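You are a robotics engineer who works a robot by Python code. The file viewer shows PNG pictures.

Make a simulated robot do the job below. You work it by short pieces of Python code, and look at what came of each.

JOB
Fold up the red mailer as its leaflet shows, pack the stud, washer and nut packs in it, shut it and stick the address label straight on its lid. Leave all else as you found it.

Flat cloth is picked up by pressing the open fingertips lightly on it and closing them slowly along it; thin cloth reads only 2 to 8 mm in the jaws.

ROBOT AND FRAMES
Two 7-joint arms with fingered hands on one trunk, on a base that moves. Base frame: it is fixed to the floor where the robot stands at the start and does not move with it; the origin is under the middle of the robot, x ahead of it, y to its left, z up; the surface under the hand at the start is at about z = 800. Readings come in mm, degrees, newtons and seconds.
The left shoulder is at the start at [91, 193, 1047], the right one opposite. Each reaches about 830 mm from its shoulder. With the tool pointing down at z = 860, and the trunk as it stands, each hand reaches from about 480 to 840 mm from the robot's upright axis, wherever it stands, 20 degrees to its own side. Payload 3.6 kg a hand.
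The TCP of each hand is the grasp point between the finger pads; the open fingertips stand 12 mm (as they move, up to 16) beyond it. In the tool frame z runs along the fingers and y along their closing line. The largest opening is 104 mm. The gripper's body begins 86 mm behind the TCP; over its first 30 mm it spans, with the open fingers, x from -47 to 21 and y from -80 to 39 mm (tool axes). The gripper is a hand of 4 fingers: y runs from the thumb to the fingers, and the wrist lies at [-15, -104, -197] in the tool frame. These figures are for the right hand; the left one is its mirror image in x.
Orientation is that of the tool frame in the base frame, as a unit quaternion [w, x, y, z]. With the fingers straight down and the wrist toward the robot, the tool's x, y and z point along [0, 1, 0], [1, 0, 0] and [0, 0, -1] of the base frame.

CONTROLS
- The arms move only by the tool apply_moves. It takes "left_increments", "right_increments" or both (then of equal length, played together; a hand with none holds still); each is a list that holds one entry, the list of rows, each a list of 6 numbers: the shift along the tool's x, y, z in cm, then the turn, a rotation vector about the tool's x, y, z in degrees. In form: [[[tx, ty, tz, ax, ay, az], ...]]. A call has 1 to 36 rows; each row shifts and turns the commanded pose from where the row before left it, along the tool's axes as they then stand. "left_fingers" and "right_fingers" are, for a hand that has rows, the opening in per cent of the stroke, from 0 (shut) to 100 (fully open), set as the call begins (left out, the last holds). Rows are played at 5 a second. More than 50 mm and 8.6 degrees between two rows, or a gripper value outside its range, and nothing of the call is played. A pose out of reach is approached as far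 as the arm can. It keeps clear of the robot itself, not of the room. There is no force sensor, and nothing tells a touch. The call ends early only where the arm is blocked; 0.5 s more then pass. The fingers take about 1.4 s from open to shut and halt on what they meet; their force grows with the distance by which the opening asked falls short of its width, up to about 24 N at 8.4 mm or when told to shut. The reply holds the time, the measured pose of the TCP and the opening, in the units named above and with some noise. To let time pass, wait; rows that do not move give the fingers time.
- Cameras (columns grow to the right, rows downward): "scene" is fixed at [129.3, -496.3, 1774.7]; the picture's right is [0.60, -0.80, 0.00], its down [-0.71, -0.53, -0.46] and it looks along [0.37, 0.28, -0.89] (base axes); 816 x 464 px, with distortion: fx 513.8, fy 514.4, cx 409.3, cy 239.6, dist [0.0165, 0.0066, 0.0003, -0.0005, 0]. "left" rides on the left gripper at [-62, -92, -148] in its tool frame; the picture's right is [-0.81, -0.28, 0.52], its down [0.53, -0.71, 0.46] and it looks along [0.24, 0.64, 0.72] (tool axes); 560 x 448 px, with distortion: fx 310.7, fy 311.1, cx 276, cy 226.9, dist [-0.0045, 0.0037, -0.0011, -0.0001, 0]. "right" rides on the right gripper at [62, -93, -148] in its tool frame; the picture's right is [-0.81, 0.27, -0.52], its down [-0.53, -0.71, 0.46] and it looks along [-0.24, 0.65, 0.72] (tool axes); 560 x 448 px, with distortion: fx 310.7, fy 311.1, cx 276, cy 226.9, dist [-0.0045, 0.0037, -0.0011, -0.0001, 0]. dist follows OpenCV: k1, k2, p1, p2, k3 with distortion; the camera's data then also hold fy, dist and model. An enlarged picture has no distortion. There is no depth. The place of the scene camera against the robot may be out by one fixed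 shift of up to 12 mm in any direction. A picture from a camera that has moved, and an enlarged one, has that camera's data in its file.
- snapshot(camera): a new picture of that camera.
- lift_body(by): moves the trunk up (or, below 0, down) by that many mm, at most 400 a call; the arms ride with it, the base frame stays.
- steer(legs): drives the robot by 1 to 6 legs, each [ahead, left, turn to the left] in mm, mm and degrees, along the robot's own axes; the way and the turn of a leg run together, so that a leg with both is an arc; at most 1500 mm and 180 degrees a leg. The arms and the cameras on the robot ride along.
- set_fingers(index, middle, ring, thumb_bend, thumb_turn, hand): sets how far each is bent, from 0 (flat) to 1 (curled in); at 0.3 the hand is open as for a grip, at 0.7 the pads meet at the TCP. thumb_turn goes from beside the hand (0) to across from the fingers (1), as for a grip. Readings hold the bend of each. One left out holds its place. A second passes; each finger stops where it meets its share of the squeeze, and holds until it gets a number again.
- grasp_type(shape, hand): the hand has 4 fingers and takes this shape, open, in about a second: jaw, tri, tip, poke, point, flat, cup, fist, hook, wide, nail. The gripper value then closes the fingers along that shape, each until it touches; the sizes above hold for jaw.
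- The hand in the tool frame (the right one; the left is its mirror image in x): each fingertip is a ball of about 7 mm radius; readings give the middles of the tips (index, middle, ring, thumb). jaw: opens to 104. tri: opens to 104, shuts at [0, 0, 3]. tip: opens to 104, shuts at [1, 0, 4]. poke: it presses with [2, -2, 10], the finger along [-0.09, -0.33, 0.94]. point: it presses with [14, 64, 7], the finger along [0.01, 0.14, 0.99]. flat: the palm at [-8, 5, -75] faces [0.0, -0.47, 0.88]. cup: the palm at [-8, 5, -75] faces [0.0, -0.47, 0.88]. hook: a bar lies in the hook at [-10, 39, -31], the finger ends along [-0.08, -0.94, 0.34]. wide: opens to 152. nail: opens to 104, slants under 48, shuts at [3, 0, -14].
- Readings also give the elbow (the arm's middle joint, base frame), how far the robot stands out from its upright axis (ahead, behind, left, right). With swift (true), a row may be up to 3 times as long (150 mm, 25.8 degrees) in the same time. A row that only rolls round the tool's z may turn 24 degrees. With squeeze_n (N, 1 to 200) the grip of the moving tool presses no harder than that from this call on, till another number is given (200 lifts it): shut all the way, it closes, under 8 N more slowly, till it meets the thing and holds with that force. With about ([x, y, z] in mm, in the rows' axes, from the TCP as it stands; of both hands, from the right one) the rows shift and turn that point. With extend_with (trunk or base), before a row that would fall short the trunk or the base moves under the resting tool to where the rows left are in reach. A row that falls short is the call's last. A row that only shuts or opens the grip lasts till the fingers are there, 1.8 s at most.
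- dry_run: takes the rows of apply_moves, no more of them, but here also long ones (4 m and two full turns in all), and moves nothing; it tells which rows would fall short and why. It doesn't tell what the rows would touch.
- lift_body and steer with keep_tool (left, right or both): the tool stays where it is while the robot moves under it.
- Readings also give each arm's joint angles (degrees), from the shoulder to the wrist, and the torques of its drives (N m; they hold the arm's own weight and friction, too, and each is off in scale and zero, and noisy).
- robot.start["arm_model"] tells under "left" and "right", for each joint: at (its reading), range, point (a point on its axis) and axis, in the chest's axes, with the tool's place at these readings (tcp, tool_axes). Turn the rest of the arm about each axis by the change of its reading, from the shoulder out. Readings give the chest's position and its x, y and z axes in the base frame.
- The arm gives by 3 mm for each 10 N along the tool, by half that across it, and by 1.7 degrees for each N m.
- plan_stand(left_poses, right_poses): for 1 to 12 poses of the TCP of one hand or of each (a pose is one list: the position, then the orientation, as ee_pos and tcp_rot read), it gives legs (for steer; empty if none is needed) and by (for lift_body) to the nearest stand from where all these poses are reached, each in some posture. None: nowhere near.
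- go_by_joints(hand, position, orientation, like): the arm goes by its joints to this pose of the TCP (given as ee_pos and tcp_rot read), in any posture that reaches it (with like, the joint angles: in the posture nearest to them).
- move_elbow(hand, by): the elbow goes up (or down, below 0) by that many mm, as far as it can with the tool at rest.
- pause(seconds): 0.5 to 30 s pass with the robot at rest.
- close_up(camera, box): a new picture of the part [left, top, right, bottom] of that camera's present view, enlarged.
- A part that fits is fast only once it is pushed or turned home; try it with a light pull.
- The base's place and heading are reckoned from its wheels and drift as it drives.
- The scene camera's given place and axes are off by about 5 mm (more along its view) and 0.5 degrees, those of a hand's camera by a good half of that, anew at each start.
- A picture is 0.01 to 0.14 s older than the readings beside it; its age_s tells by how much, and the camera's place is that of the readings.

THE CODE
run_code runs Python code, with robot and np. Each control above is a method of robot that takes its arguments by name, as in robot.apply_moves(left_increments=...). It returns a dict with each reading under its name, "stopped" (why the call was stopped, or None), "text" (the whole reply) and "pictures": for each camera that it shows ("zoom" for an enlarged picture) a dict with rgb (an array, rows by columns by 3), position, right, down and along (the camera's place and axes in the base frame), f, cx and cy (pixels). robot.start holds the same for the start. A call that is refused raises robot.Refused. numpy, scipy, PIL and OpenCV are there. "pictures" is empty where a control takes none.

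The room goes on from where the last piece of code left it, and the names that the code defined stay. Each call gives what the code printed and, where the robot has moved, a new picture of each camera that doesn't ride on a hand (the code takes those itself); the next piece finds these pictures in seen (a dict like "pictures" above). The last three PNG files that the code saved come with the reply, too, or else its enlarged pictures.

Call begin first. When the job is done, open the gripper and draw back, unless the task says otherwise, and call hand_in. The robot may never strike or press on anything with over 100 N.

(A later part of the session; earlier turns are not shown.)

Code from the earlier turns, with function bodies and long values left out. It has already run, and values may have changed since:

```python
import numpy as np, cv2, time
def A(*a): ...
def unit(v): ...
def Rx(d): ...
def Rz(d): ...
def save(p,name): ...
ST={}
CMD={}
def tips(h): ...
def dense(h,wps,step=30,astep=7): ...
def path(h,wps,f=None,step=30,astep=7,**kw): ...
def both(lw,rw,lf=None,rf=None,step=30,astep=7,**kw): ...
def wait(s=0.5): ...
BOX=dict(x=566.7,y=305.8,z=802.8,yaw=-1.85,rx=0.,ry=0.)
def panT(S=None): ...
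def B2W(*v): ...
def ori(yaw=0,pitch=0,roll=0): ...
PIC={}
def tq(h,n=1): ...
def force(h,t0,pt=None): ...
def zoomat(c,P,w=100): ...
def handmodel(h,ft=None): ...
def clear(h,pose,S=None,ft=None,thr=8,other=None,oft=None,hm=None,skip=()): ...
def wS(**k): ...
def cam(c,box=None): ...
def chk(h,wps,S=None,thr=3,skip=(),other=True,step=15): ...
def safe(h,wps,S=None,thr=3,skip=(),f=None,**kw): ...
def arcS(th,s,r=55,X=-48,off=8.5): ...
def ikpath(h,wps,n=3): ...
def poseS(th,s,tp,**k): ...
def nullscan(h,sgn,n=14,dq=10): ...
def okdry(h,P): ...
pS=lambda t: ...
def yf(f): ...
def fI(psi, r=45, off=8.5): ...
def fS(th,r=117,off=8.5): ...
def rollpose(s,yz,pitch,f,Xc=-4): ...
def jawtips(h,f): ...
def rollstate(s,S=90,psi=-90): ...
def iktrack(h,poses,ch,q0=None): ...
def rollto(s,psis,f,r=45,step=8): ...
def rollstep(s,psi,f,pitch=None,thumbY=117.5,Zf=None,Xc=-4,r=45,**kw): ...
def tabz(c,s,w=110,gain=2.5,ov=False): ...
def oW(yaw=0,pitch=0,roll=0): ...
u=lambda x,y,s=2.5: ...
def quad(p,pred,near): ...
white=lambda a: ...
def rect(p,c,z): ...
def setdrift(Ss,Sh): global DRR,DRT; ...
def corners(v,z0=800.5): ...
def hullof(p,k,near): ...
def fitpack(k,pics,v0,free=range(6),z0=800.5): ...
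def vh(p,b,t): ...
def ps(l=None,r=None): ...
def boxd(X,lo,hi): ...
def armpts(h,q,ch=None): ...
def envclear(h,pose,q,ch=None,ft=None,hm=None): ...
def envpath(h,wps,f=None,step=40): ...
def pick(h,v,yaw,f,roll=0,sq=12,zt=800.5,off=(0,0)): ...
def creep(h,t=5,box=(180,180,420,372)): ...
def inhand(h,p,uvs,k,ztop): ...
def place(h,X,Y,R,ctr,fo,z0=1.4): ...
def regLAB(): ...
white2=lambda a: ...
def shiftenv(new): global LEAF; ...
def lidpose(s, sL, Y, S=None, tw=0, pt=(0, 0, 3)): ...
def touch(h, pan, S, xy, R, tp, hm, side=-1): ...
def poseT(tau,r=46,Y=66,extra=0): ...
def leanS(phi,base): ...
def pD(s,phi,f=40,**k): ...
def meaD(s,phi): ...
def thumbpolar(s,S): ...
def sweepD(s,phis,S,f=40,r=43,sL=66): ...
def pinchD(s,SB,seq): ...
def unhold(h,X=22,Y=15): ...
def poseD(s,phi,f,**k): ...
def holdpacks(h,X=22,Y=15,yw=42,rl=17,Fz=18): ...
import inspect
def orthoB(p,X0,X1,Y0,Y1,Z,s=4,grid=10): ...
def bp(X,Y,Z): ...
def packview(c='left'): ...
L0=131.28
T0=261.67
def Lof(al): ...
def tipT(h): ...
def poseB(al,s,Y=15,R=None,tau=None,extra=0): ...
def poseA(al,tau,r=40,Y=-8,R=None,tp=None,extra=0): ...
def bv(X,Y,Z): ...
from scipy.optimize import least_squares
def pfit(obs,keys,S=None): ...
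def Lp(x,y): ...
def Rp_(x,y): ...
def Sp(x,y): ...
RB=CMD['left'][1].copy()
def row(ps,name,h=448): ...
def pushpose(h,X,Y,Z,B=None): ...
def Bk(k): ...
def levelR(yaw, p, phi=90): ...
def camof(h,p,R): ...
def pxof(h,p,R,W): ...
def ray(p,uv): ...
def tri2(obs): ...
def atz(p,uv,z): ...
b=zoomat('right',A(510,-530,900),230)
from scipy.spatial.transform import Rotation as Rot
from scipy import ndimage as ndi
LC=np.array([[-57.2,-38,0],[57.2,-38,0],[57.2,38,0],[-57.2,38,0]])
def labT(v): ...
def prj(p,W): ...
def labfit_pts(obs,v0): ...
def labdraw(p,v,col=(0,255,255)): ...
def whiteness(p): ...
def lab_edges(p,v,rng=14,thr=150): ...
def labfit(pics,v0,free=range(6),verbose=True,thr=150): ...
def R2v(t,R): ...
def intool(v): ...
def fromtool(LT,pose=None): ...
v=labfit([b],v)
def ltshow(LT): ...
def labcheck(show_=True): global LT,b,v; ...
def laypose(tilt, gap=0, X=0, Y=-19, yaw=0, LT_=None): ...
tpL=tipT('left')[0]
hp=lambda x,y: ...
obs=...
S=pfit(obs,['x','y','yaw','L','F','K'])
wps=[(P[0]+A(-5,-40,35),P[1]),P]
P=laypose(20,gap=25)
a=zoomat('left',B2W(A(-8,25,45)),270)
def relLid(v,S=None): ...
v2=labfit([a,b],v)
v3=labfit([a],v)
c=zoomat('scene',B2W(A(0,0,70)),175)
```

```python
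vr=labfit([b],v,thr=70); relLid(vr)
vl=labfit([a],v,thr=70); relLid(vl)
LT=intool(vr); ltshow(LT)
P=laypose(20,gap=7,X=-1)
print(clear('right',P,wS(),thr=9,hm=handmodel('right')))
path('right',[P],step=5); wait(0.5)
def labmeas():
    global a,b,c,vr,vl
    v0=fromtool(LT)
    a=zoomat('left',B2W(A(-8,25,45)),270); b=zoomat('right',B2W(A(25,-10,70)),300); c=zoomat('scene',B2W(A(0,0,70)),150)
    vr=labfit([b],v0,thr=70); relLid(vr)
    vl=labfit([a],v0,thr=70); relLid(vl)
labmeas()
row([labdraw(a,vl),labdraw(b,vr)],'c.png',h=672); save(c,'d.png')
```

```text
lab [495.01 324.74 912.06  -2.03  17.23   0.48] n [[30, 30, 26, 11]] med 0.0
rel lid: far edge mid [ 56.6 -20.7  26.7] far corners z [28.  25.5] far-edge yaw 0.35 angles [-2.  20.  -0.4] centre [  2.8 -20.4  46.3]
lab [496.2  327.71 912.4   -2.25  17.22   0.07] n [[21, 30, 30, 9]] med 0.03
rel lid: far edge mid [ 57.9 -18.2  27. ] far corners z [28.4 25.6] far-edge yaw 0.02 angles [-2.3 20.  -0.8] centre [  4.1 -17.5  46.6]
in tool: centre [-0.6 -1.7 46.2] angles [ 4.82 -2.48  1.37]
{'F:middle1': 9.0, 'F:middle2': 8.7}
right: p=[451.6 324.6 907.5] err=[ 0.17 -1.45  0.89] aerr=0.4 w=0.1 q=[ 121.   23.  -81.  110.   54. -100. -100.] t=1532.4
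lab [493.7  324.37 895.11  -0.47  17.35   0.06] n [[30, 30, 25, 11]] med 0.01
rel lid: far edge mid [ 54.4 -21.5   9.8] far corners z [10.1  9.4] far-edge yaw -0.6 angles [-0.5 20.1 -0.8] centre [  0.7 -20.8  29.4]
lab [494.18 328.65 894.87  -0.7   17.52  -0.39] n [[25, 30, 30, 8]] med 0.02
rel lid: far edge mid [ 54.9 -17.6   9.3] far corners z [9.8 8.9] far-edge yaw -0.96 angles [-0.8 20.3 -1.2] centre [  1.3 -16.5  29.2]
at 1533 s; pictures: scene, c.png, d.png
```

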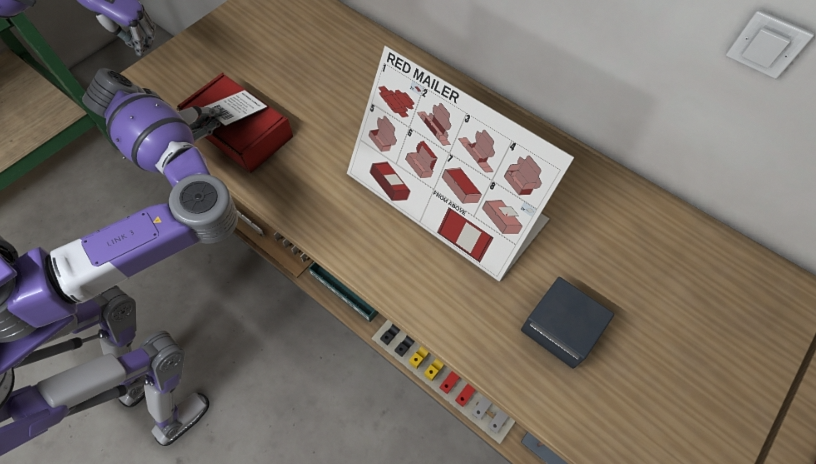

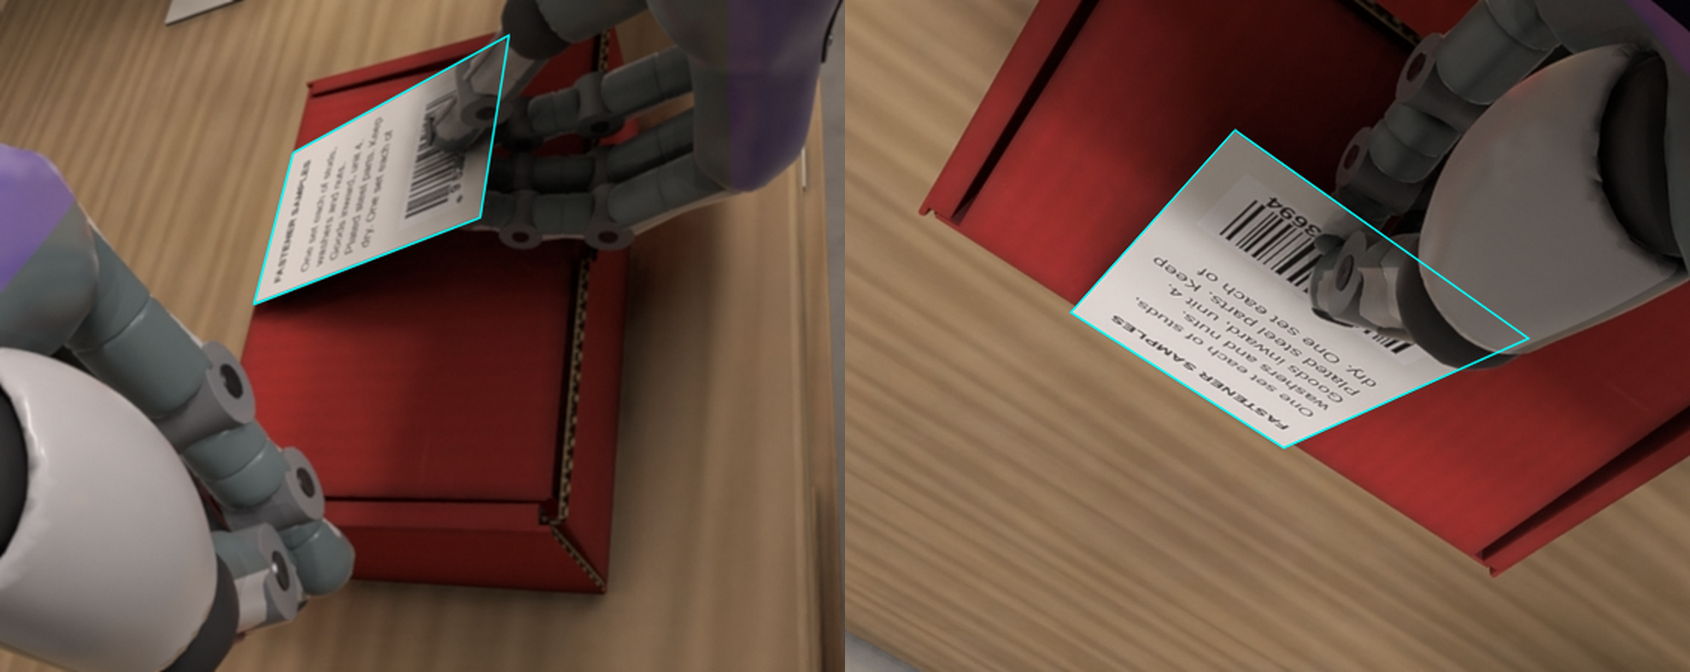

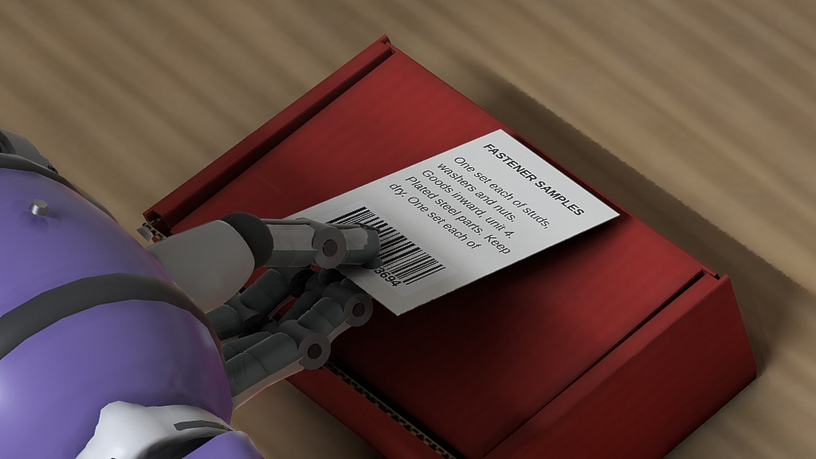

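```python
k=445/672
PIC['l']=a; PIC['r']=b; PIC['s']=c
ka=lambda x,y:((x+0.5)*k-0.5,(y+0.5)*k-0.5); kb=lambda x,y:ka(x-845,y)
Sr=pfit([('r',kb(959,224),'L',(131.3,-97,-1.4)),('r',kb(1478,557),'L',(131.3,97,-1.4)),('r',kb(920,211),'B',(67.5,-109.1,65)),('r',kb(1494,577),'B',(67.5,109.1,65))],['x','y','z','yaw'])
relLid(vr,Sr)
Sl=pfit([('l',ka(307,83),'B',(67.5,-109.1,65)),('l',ka(563,519),'F',(-130.7,104.7,0)),('l',ka(605,592),'B',(-67.5,109.1,-1)),('l',ka(551,499),'L',(261.7,97,-1.4)),('l',ka(586,258),'F',(-130.7,10.4,0))],['x','y','yaw'])
relLid(vl,Sl)
Ss=pfit([('s',(393,53),'L',(131.3,97,-1.4)),('s',(705,271),'L',(131.3,-97,-1.4)),('s',(387,35),'B',(67.5,109.1,65)),('s',(728,275),'B',(67.5,-109.1,65)),('s',(757,373),'B',(67.5,-109.1,-1)),('s',(143,216),'B',(-67.5,109.1,65))],['x','y','z','yaw'])
v0=vr+np.r_[Ss['x']-BOX['x'],Ss['y']-BOX['y'],Ss['z']-BOX['z'],0,0,Ss['yaw']-BOX['yaw']]
vs=labfit([c],v0,free=[0,1,5],thr=70); relLid(vs,Ss)
def redline(p,P0,P1,rng=10):
    im=np.asarray(p['rgb']).astype(float); w=ndi.gaussian_filter((im[...,0]-im[...,1])/(im.sum(2)+20),0.8)
    u0,u1=prj(p,P0)[0],prj(p,P1)[0]; d=unit(u1-u0); n=np.array([d[1],-d[0]]); pts=[]
    for s in np.linspace(0,1,80):
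        q=u0+(u1-u0)*s; ts=np.arange(-rng,rng,0.25); P=q+ts[:,None]*n
        if P.min()<1 or P[:,0].max()>w.shape[1]-2 or P[:,1].max()>w.shape[0]-2: continue
        pr=ndi.map_coordinates(w,[P[:,1],P[:,0]],order=1); g=abs(np.gradient(pr)); i=g.argmax()
        if max(pr[0],pr[-1])>0.3 and 0.05<min(pr[0],pr[-1])<0.2: pts.append(atz(p,P[i],P0[2]))
    pts=np.array(pts); r=least_squares(lambda x:pts[:,0]-x[0]-x[1]*(pts[:,1]-345),[560,0],loss='cauchy',f_scale=0.2)
    return round(r.x[0],1),round(-np.degrees(np.arctan(r.x[1])),2),len(pts)
for p,S_,vv in ((a,Sl,vl),(b,Sr,vr),(c,Ss,vs)):
    t,Rl=panT(S_)['L']; t_,R_=labT(vv)
    print('back edge x,yaw',redline(p,t+Rl@A(131,-92,-1),t+Rl@A(131,92,-1)),'label far edge yaw',round(np.degrees(np.arctan2(-R_[0,1],R_[1,1])),2))
```

```text
pfit {'x': np.float64(487.5), 'y': np.float64(342.7), 'z': np.float64(804.5), 'yaw': np.float64(0.6)} res mm [-0.3  1.1 -1.2  0.4  0.3 -1.1  1.2 -0.4]
rel lid: far edge mid [ 61.1 -18.9   7.5] far corners z [7.8 7.2] far-edge yaw -0.42 angles [-0.5 20.1 -0.6] centre [  7.4 -18.4  27.2]
pfit {'x': np.float64(491.7), 'y': np.float64(345.4), 'yaw': np.float64(0.8)} res mm [-0.4 -0.6 -0.1 -0.3  0.6  1.3 -0.4 -0.1 -0.1 -0.6]
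rel lid: far edge mid [ 57.4 -17.9   9.2] far corners z [9.7 8.7] far-edge yaw -0.95 angles [-0.8 20.3 -1.2] centre [  3.7 -16.8  29. ]
pfit {'x': np.float64(498.7), 'y': np.float64(336.5), 'z': np.float64(801.3), 'yaw': np.float64(1.4)} res mm [ 1.5 -0.9 -0.9 -2.7 -1.6  1.  -0.   0.9  0.6  1.7  0.4  0. ]
lab [502.76 318.17 893.78  -0.47  17.35   0.38] n [[30, 30, 30, 10]] med 0.1
rel lid: far edge mid [ 58.8 -19.5   9.5] far corners z [9.9 9.2] far-edge yaw -0.9 angles [-0.5 20.1 -1.1] centre [  5.  -18.4  29.2]
back edge x,yaw (np.float64(555.6), np.float64(0.73), 18) label far edge yaw -0.18
back edge x,yaw (np.float64(553.5), np.float64(0.95), 43) label far edge yaw 0.2
back edge x,yaw (np.float64(564.7), np.float64(1.21), 46) label far edge yaw 0.52
at 1533 s; pictures: none, as the robot has not moved
```

```python
BOX.update(x=492.8,y=345.0,yaw=0.8)
pR,RR=CMD['right'][0].copy(),CMD['right'][1].copy()
t_,R_=labT(vl); far=t_+R_@A(57.2,0,0)
Q=Rz(0.8)@Rx(0.5)
pR=far+Q@(pR-far)+A(-1.5,-0.3,-6); RR=Q@RR
path('right',[(pR,RR)],step=3); wait(0.5)
def labmeas2():
    global vs
    labmeas()
    vs=labfit([c],vr+np.r_[Ss['x']-490,Ss['y']-343,-1.5,0,0,0.5],free=[0,1,5],thr=70); relLid(vs,Ss)
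    for p,S_,vv in ((a,Sl,vl),(b,Sr,vr),(c,Ss,vs)):
        t,Rl=panT(S_)['L']; t_,R_=labT(vv); e=redline(p,t+Rl@A(131,-92,-1),t+Rl@A(131,92,-1)); f_=t_+R_@A(57.2,0,0)
        print('gap to back edge',round(e[0]-np.tan(np.radians(e[1]))*(f_[1]-345)-f_[0],1),'yaw diff',round(np.degrees(np.arctan2(-R_[0,1],R_[1,1]))-e[1],2),e[2])
    row([labdraw(a,vl),labdraw(b,vr)],'c.png',h=672); save(c,'d.png')
labmeas2()
```

```text
right: p=[449.9 324.7 900.9] err=[-0.07  0.57  0.31] aerr=0.2 w=0.1 q=[ 120.   24.  -81.  111.   54.  -99. -100.] t=1533.8
lab [491.82 323.96 887.88   0.25  17.42   0.95] n [[30, 30, 25, 11]] med 0.01
rel lid: far edge mid [ 53.6 -20.9   2.5] far corners z [2.3 2.7] far-edge yaw 0.06 angles [ 0.3 20.2  0.2] centre [ -0.1 -21.   22.2]
lab [492.61 327.9  888.68  -0.06  17.57   0.64] n [[27, 30, 30, 8]] med 0.02
rel lid: far edge mid [ 54.4 -17.2   3.1] far corners z [3.1 3.1] far-edge yaw -0.14 angles [-0.1 20.3 -0.2] centre [  0.8 -17.1  23. ]
lab [501.63 318.11 886.38   0.25  17.42   1.32] n [[30, 30, 30, 11]] med 0.1
rel lid: far edge mid [ 57.3 -18.6   2.1] far corners z [2.  2.3] far-edge yaw -0.2 angles [ 0.2 20.2 -0.1] centre [  3.6 -18.5  21.9]
gap to back edge 8.7 yaw diff -0.03 19
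gap to back edge 6.1 yaw diff 0.18 46
gap to back edge 9.0 yaw diff 0.05 80
at 1534 s; pictures: scene, c.png, d.png
```

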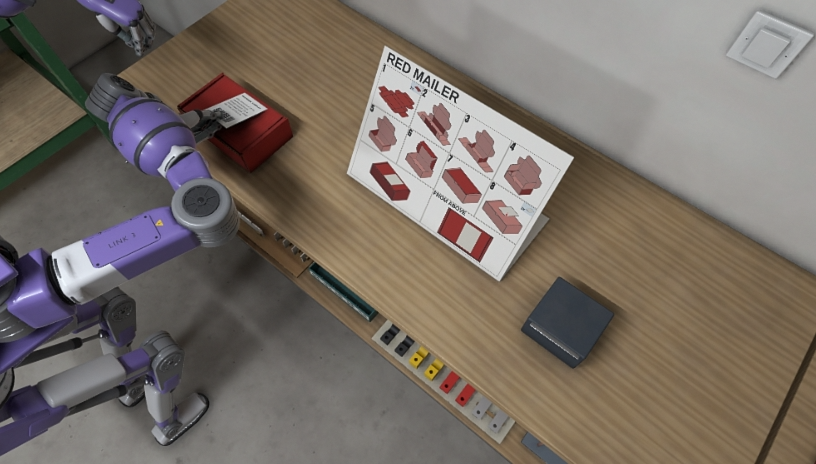

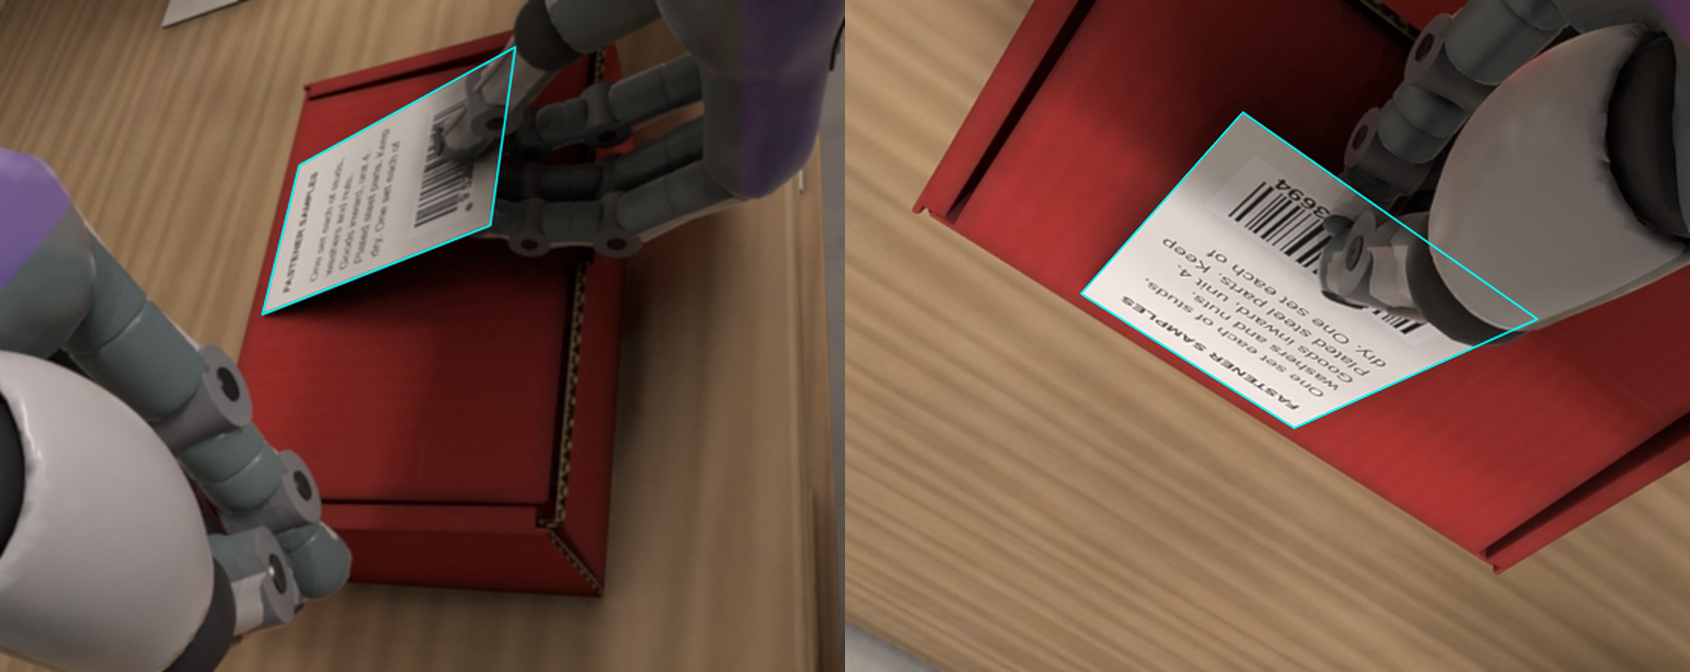

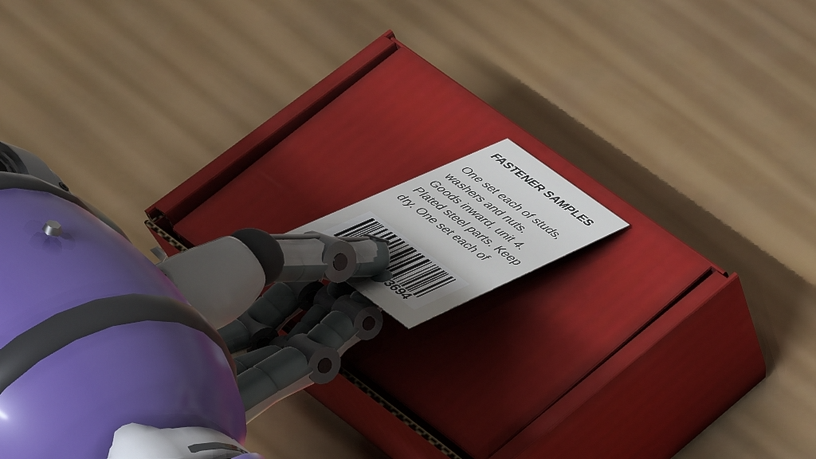

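```python
path('right',[(pR+A(0,0,-3.6),RR)],step=2); wait(0.4)
labmeas2()
t_,R_=labT(vl); farL=t_+R_@A(57.2,0,0); t_,R_=labT(vr); farR=t_+R_@A(57.2,0,0); print(farL,farR)
tpL=tipT('left')[0]; hmL=handmodel('left')
farW=A(farL[0],(farL[1]+farR[1])/2,0); farW[2]=(farL[2]+farR[2])/2
RB=ori(-65,0,8)
print('tips rel index',np.round((tipT('left')-tpL)@RB.T,1))
def pressp(dx,h,dy=0): return (farW+A(-4.5+dx,dy,9.1+h)-RB@tpL,RB)
wps=[(A(500,440,985),ori(-60,0,0)),pressp(5,60,15),pressp(0,8)]
print(okdry('left',dense('left',wps)),envpath('left',wps,0),chk('left',wps,wS(),3))
```

```text
right: p=[450.3 323.4 896.5] err=[ 0.33 -0.73 -0.49] aerr=0.1 w=0.1 q=[ 120.   24.  -81.  111.   54.  -98. -100.] t=1535.2
Traceback (most recent call last):
  File "code245", line 1, in <module>
    path('right',[(pR+A(0,0,-3.6),RR)],step=2); wait(0.4)
                                                ~~~~^^^^^
Refused: 0.4 is not a number from 0.5 to 30
at 1535 s; pictures: scene
```

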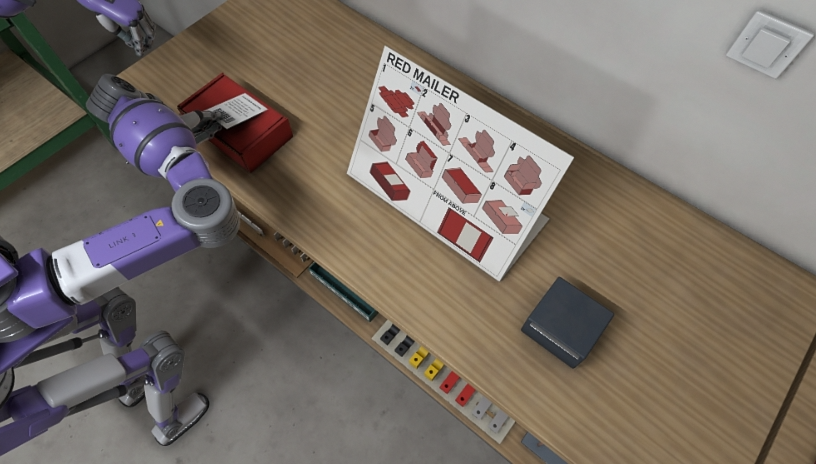

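```python
wait(0.5)
labmeas2()
t_,R_=labT(vl); farL=t_+R_@A(57.2,0,0); t_,R_=labT(vr); farR=t_+R_@A(57.2,0,0); print(farL,farR)
tpL=tipT('left')[0]; hmL=handmodel('left')
farW=A(farL[0],(farL[1]+farR[1])/2,0); farW[2]=(farL[2]+farR[2])/2
RB=ori(-65,0,8)
print('tips rel index',np.round((tipT('left')-tpL)@RB.T,1))
def pressp(dx,h,dy=0): return (farW+A(-4.5+dx,dy,9.1+h)-RB@tpL,RB)
wps=[(A(500,440,985),ori(-60,0,0)),pressp(5,60,15),pressp(0,8)]
print(okdry('left',dense('left',wps)),envpath('left',wps,0),chk('left',wps,wS(),3))
```

```text
lab [492.28 323.64 885.57   0.29  16.69   0.98] n [[30, 30, 27, 11]] med 0.01
rel lid: far edge mid [ 54.2 -21.2   0.8] far corners z [0.7 1. ] far-edge yaw 0.08 angles [ 0.3 19.4  0.2] centre [  0.2 -21.4  19.9]
lab [493.42 327.37 885.95  -0.11  16.9    0.64] n [[28, 30, 30, 8]] med 0.02
rel lid: far edge mid [ 55.3 -17.8   1. ] far corners z [1.  0.9] far-edge yaw -0.12 angles [-0.1 19.7 -0.2] centre [  1.4 -17.6  20.2]
lab [502.11 317.95 884.07   0.29  16.69   1.31] n [[30, 30, 30, 10]] med 0.01
rel lid: far edge mid [ 57.9 -18.8   0.5] far corners z [0.3 0.7] far-edge yaw -0.22 angles [ 0.3 19.4 -0.1] centre [  3.9 -18.6  19.5]
gap to back edge 7.6 yaw diff -0.01 20
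gap to back edge 5.3 yaw diff 0.15 72
gap to back edge 8.4 yaw diff 0.03 80
[548.15 327.99 869.32] [547.06 324.57 869.15]
tips rel index [[ 0.   0.   0. ]
 [17.6  6.9  2.5]
 [30.3 12.1  7.6]
 [ 8.8  2.6  4.2]]
left 8 {'leaf': (228, 'middle1', 7), 'disp': (767, 'palm', 7), 'wall': (381, 'ring1', 5), 'other': (38, '', 7)}
every row is in reach 38 {}
at 1536 s; pictures: scene, c.png, d.png
```

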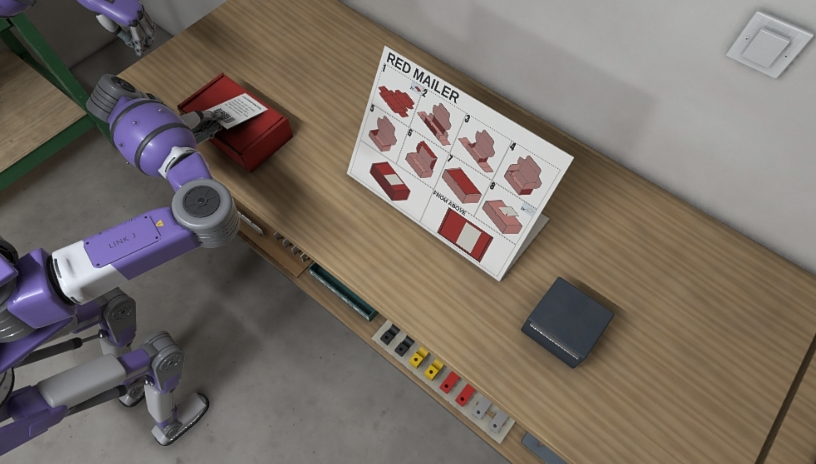

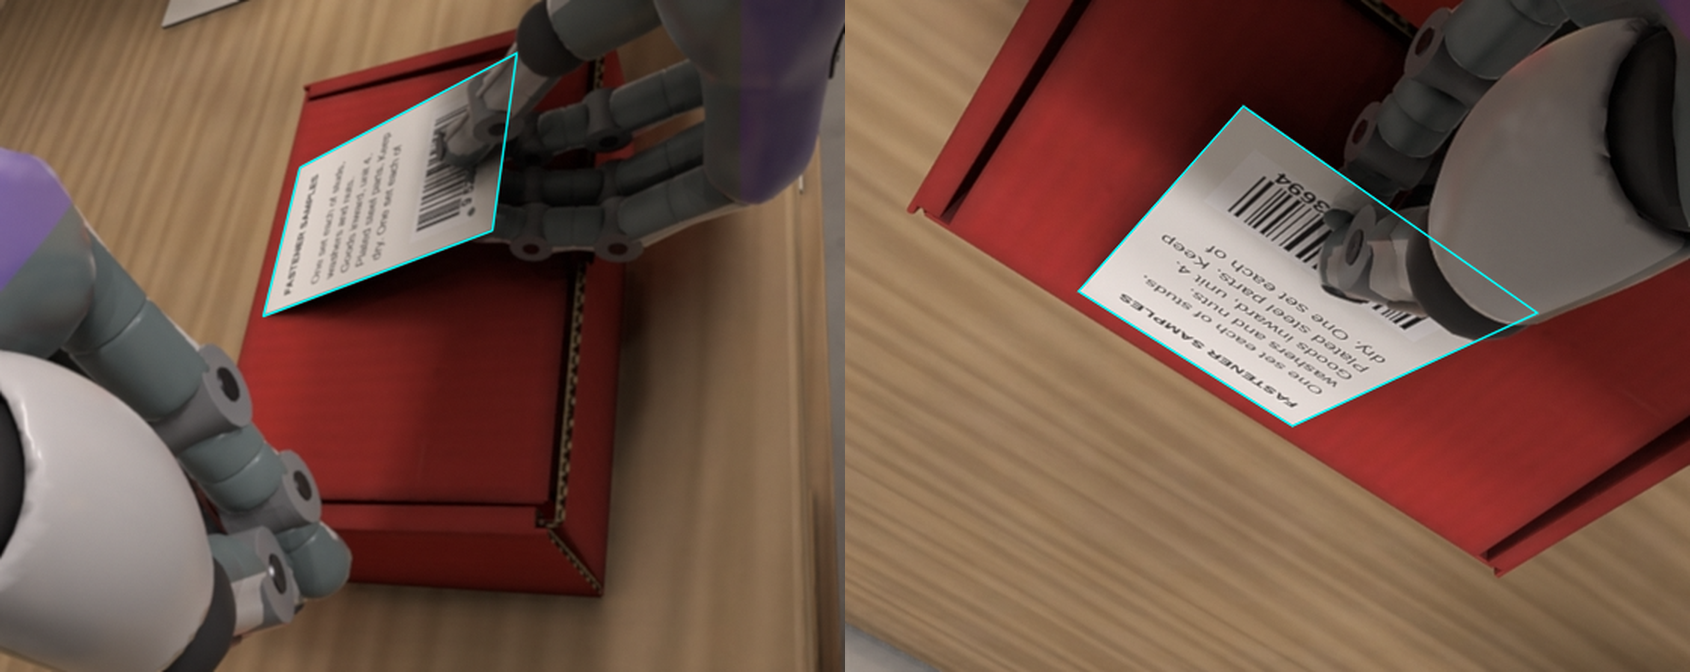

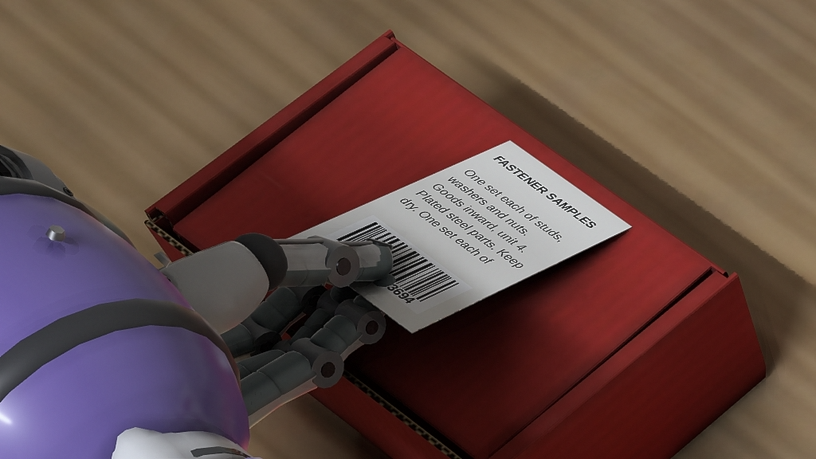

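```python
path('left',wps,step=20); wait(0.5)
print('index tip',tips('left')[0],'rel far',np.array(tips('left')[0])-farW)
a=zoomat('left',farW+A(-10,0,5),170); b=zoomat('right',farW+A(-5,0,8),110); c=zoomat('scene',farW+A(-10,0,5),80)
vl2=labfit([a],vl,thr=70); t_,R_=labT(vl2); print('far by left cam',t_+R_@A(57.2,0,0))
row([a,b,c],'c.png')
```

```text
left: p=[550.5 329.9 892.4] err=[ 1.18 -0.01  1.9 ] aerr=0.3 w=0.0 q=[120.  12. -69.  58.  82. -67. -25.] t=1538.8
index tip [545.03 326.75 888.95] rel far [-3.12  0.47 19.72]
Traceback (most recent call last):
  File "code247", line 4, in <module>
    vl2=labfit([a],vl,thr=70); t_,R_=labT(vl2); print('far by left cam',t_+R_@A(57.2,0,0))
  File "code235", line 28, in labfit
    r=least_squares(res,v[free],loss='cauchy',f_scale=0.3 if rng<20 else 1.0); v[free]=r.x
ValueError: array must not contain infs or NaNs
at 1539 s; pictures: scene, 2601_zoom.png, 2603_zoom.png, 2605_zoom.png
```

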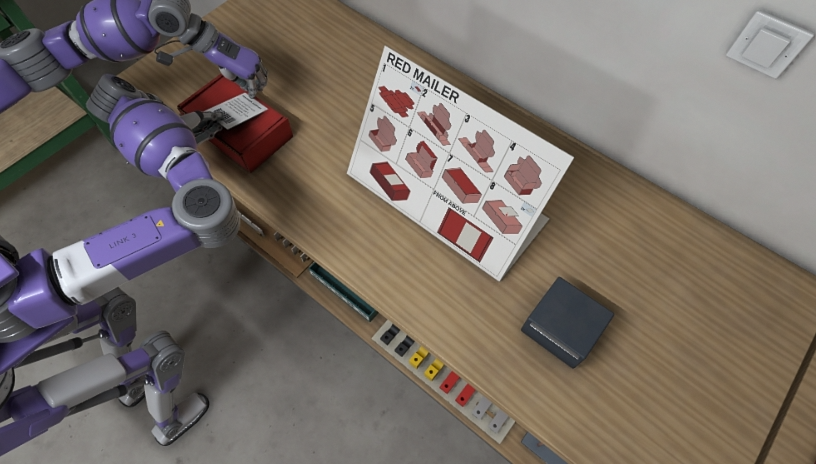

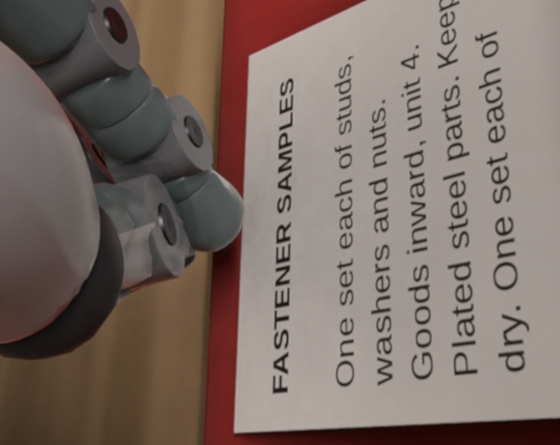

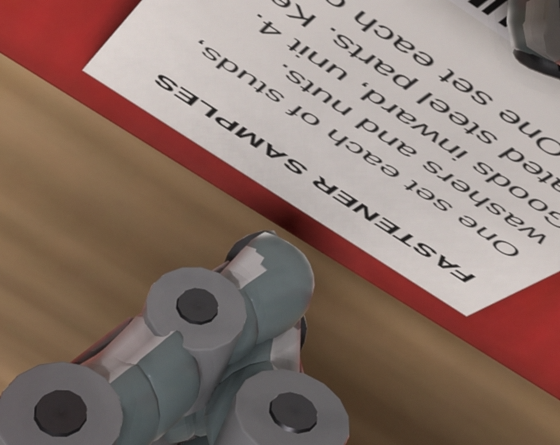

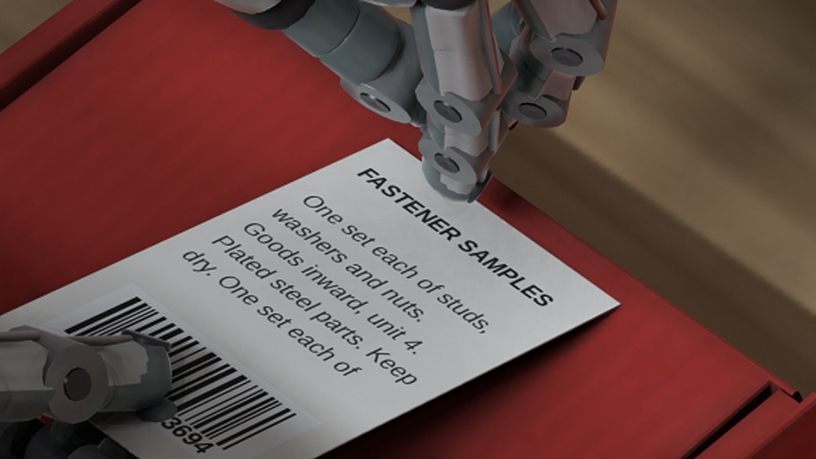

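```python
print(atz(a,(250,55),869.2),atz(a,(235,433),869.2))
pB=CMD['left'][0].copy()
path('left',[(pB+A(-2.5,0,-5),RB)],step=3)
t0=tq('left',3); print(np.array(tips('left')[0])-farW)
for dz in (-8,-10,-11.5,-13,-14.5):
    path('left',[(pB+A(-2.5,0,dz),RB)],step=3)
    F_=force('left',t0); print(dz,np.round(np.array(tips('left')[0])-farW,1),F_)
    if F_[2]>2.5: break
a=zoomat('left',farW+A(-10,0,5),170); b=zoomat('right',farW+A(-5,0,8),110); c=zoomat('scene',farW+A(-10,0,5),80)
row([a,b,c],'c.png')
```

```text
[550.46 286.88 869.2 ] [550.11 362.16 869.2 ]
left: p=[547.3 329.2 887.4] err=[ 0.48 -0.71  1.9 ] aerr=0.3 w=0.0 q=[120.  13. -69.  60.  82. -67. -24.] t=1540.0
[-6.52 -0.73 14.02]
left: p=[546.9 329.3 884.6] err=[ 0.08 -0.61  2.1 ] aerr=0.3 w=0.0 q=[119.  13. -69.  60.  82. -66. -24.] t=1541.5
-8 [-6.9 -0.6 11.2] [-0.25 -0.44  0.4 ]
left: p=[548.1 330.8 883.6] err=[1.28 0.89 3.1 ] aerr=0.4 w=0.0 q=[119.  13. -69.  60.  82. -66. -24.] t=1542.0
-10 [-5.7  0.9 10.2] [-0.51 -0.07  3.86]
at 1542 s; pictures: scene, c.png
```

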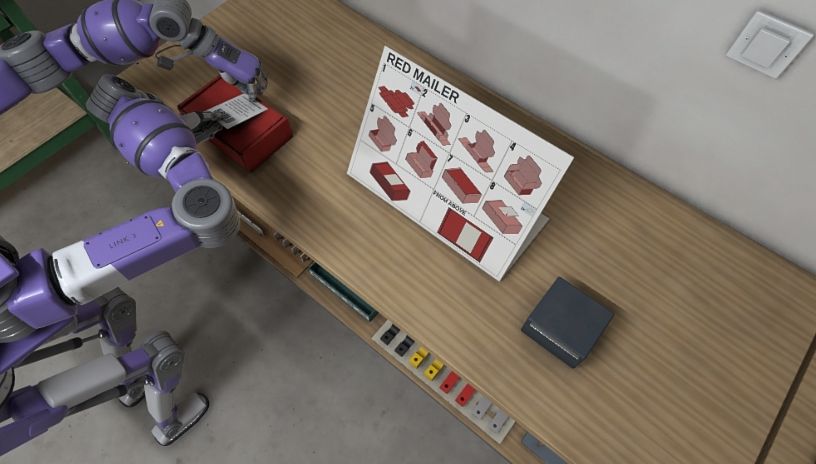

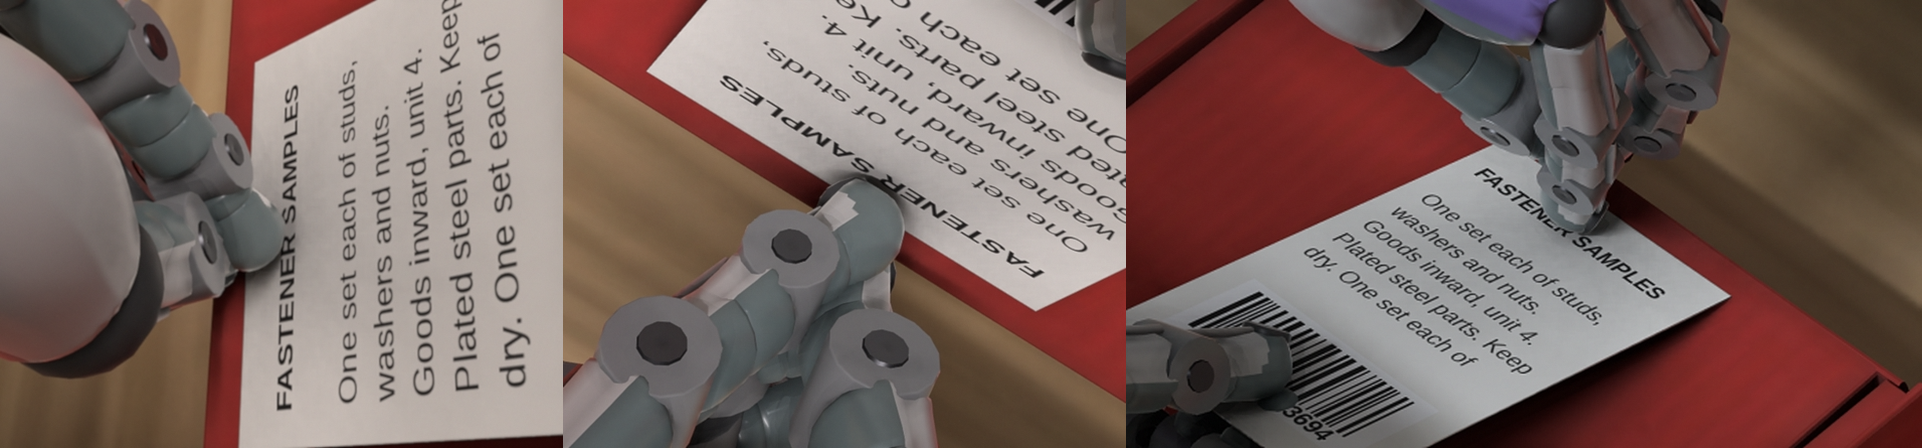

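```python
print(ST['right_bend'])
bd=ST['right_bend']; tb=bd[3] if not isinstance(bd,dict) else bd['thumb_bend']
r=robot.set_fingers(thumb_bend=max(0.3,tb-0.14),hand='right'); wait(0.6)
print(ST['right_bend'],np.round(tipT('right'),1))
b=zoomat('right',B2W(A(15,-15,75)),260); c=zoomat('scene',B2W(A(0,-15,75)),120)
row([b,c],'c.png',h=560)
```

```text
[0.7, 0.71, 0.71, 0.7, 1.0]
[0.69, 0.71, 0.71, 0.69, 1.0] [[  7.3   5.9   4.6]
 [-10.8   5.2   2.5]
 [-27.2   4.1   0.1]
 [ -0.4 -25.7   5. ]]
at 1544 s; pictures: scene, c.png
```

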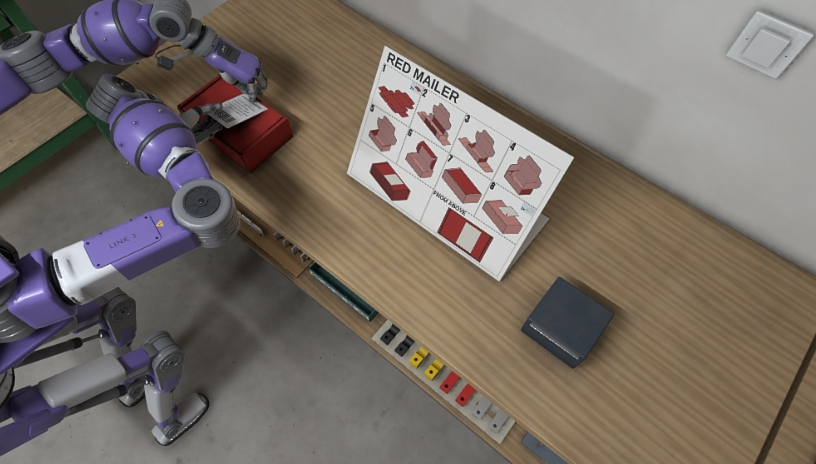

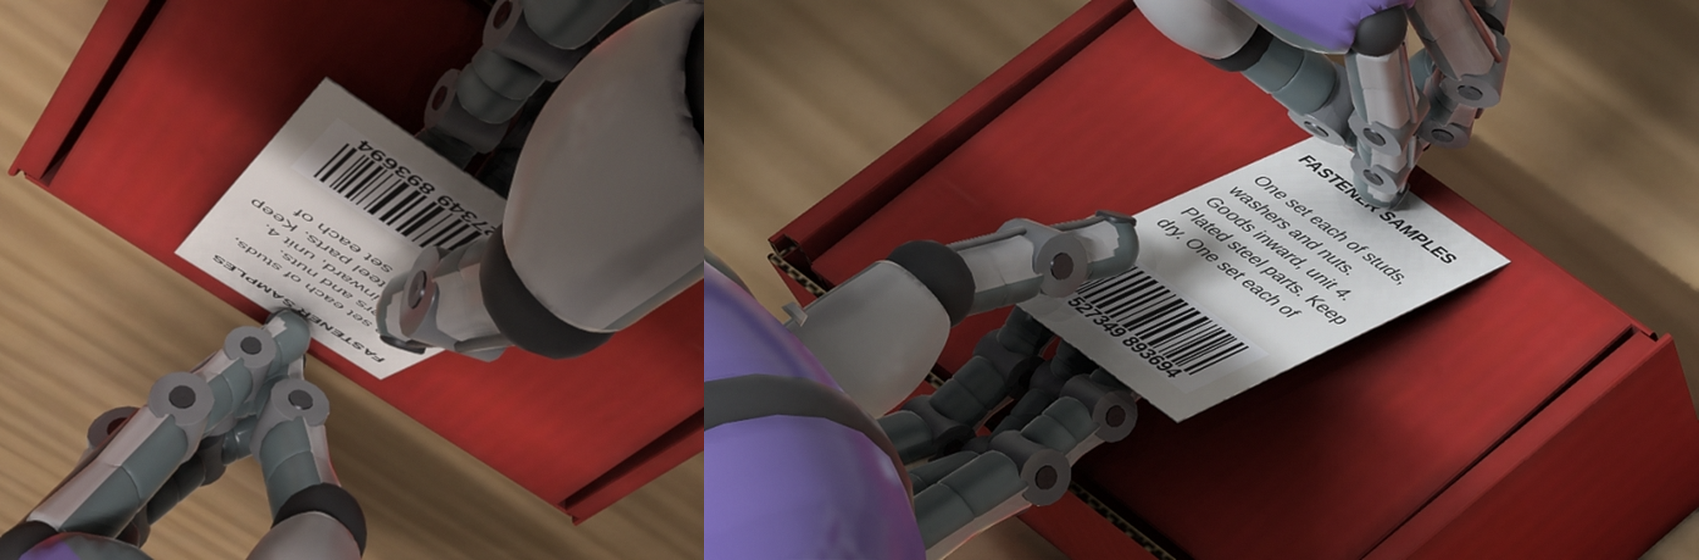

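```python
pR=CMD['right'][0].copy(); RR=CMD['right'][1].copy(); pB=CMD['left'][0].copy()
both([(pB+A(0,0,-0.6),RB),(pB+A(0,0,-1.2),RB)],[(pR+A(-5,0,-0.5),RR),(pR+A(-10,0,-1),RR)],step=1.7)
print(force('left',t0),np.round(tipT('right'),1))
b=zoomat('right',B2W(A(15,-15,75)),260); c=zoomat('scene',B2W(A(0,-15,75)),120)
row([b,c],'c.png',h=560)
```

```text
left: p=[547.9 330.8 883.2] err=[1.08 0.89 3.9 ] aerr=0.5 w=0.0 q=[119.  13. -69.  60.  82. -66. -24.] t=1545.4
right: p=[439.2 324.6 895.9] err=[-0.77  0.47 -0.09] aerr=0.3 w=17.9 q=[ 120.   24.  -81.  114.   54. -100.  -99.] t=1545.4
[0.12 0.12 5.03] [[  7.3   5.9   4.6]
 [-10.8   5.2   2.5]
 [-27.2   4.1   0.1]
 [ -0.4 -25.7   5. ]]
at 1545 s; pictures: scene, c.png
```

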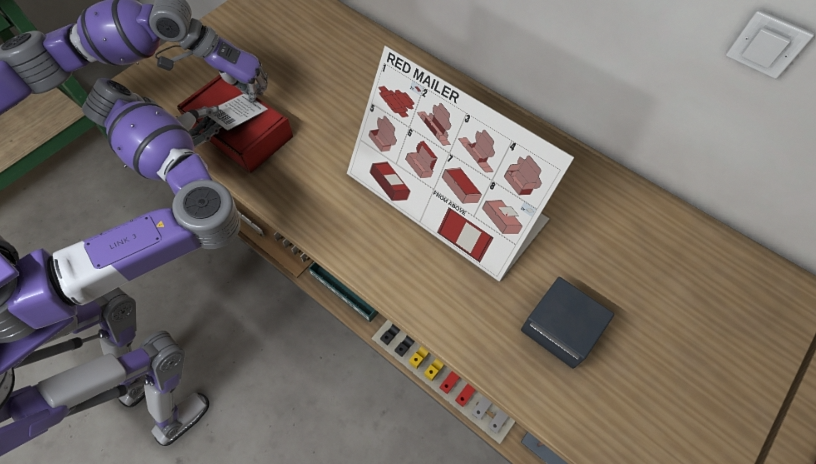

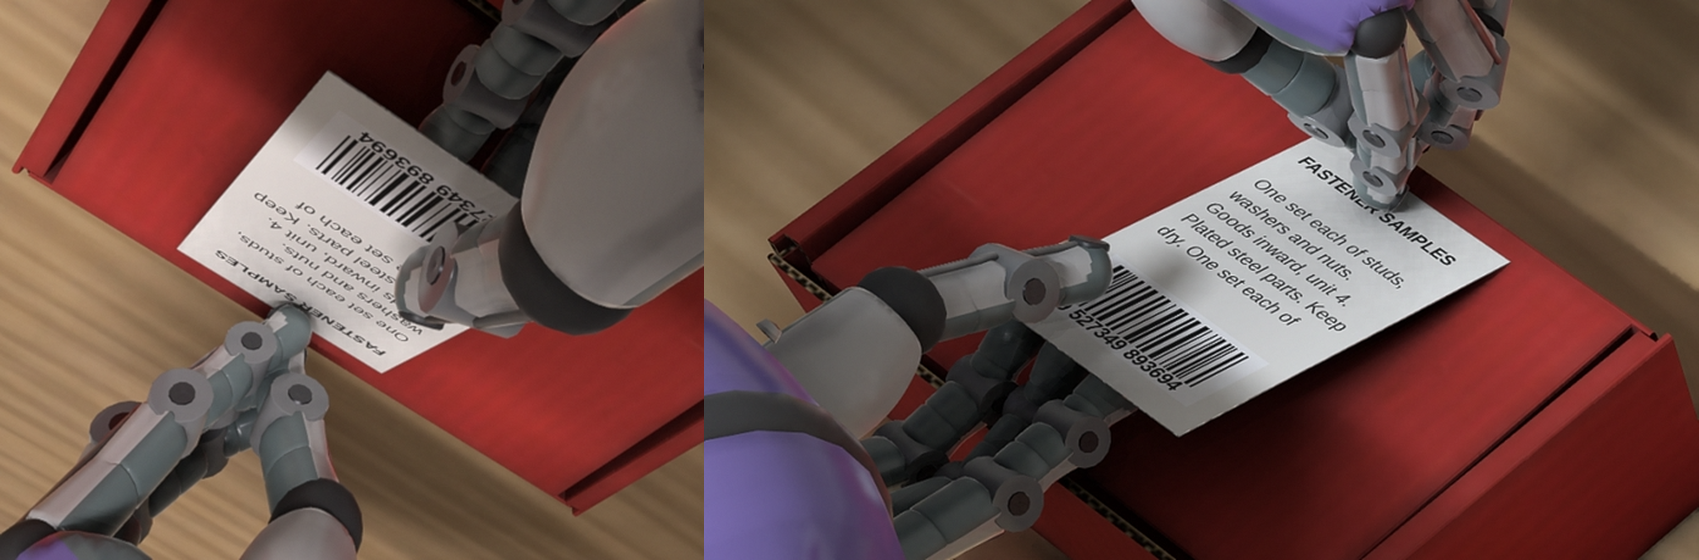

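```python
both([(pB+A(0,0,-1.6),RB),(pB+A(0,0,-2.2),RB),(pB+A(0,0,-3.0),RB)],[(pR+A(-16,0,-1.5),RR),(pR+A(-23,0,-1.5),RR),(pR+A(-32,0,0),RR)],step=2)
wait(0.5)
print(force('left',t0),np.round(np.array(tips('left')[0])-farW,1))
b=zoomat('right',B2W(A(5,-15,68)),260); c=zoomat('scene',B2W(A(0,-15,68)),120)
row([b,c],'c.png',h=560)
```

```text
left: p=[547.1 331.2 879.6] err=[0.28 1.29 2.1 ] aerr=0.2 w=0.0 q=[119.  13. -69.  60.  82. -66. -25.] t=1548.3
right: p=[417.8 326.3 898.2] err=[-0.17  2.17  1.21] aerr=0.3 w=19.7 q=[ 120.   24.  -81.  118.   54. -102.  -95.] t=1548.3
[ 0.37 -0.21  2.2 ] [-6.8  1.7  6. ]
at 1549 s; pictures: scene, c.png
```

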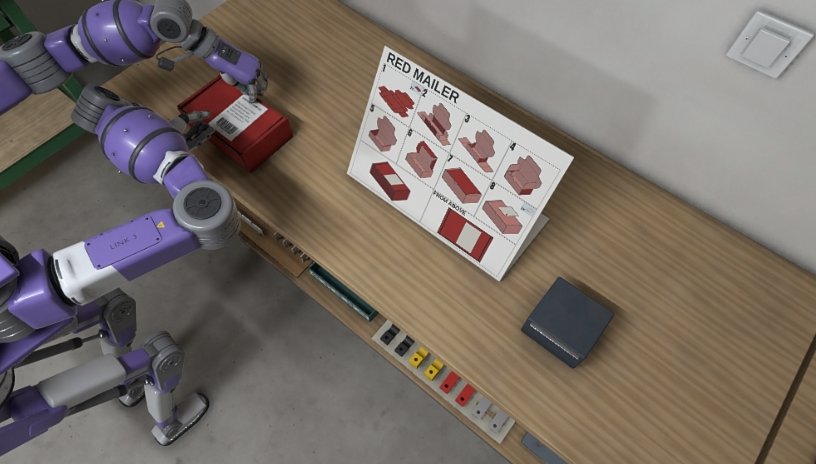

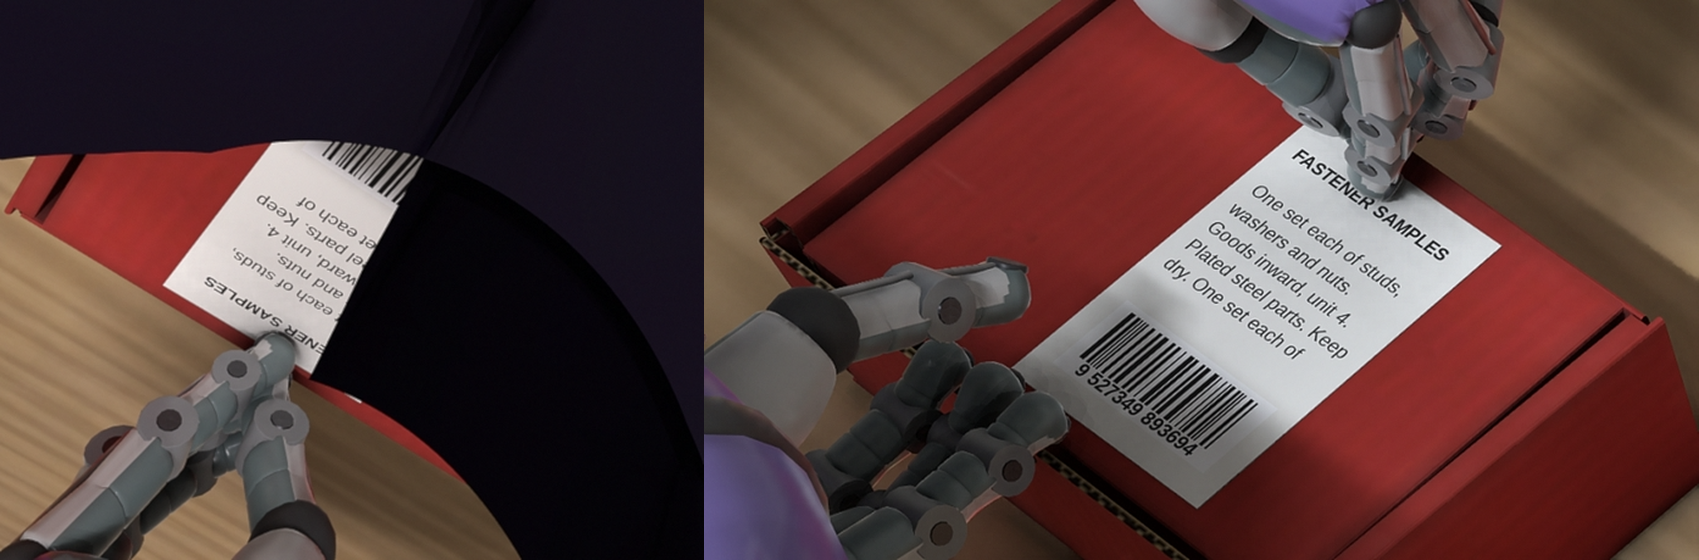

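```python
wps=[(A(420,318,915),levelR(0,10,90)),(A(420,270,945),levelR(0,2,90)),(A(440,190,975),levelR(0,2,90))]
print(ikpath('right',wps,n=2)); print(okdry('right',dense('right',wps)),envpath('right',wps,20))
safe('right',wps,wS(),3)
b=cam('right'); save(b,'c.png')
```

```text
[ 119.   26.  -81.  121.   49. -101.  -93.] 0 0 elbow [ 253.   53. 1018.] wrist [ 255.  340. 1057.]
[ 119.   27.  -82.  124.   44. -100.  -90.] 0 0 elbow [ 251.   46. 1016.] wrist [ 244.  333. 1052.]
[ 120.   32.  -82.  129.   42. -100.  -90.] 0 0 elbow [ 240.   22. 1021.] wrist [ 235.  309. 1055.]
[120.  37. -82. 133.  39. -99. -91.] 0 0 elbow [ 227.   -3. 1025.] wrist [ 227.  285. 1056.]
[121.  45. -80. 134.  42. -94. -96.] 0 0 elbow [ 202.  -40. 1034.] wrist [ 237.  245. 1071.]
[ 123.   53.  -78.  133.   45.  -88. -102.] 0 0 elbow [ 172.  -71. 1041.] wrist [ 247.  205. 1086.]
None
right 7 {'leaf': (206, 'index3', 6), 'disp': (482, 'arm7', 6), 'wall': (532, 'thumb2', 6), 'other': (71, '', 0)}
every row is in reach 71
right: p=[439.9 190.  974.1] err=[-0.1  0.  -0.9] aerr=0.3 w=19.7 q=[ 121.   53.  -78.  133.   44.  -88. -102.] t=1550.7
at 1551 s; pictures: scene, c.png
```

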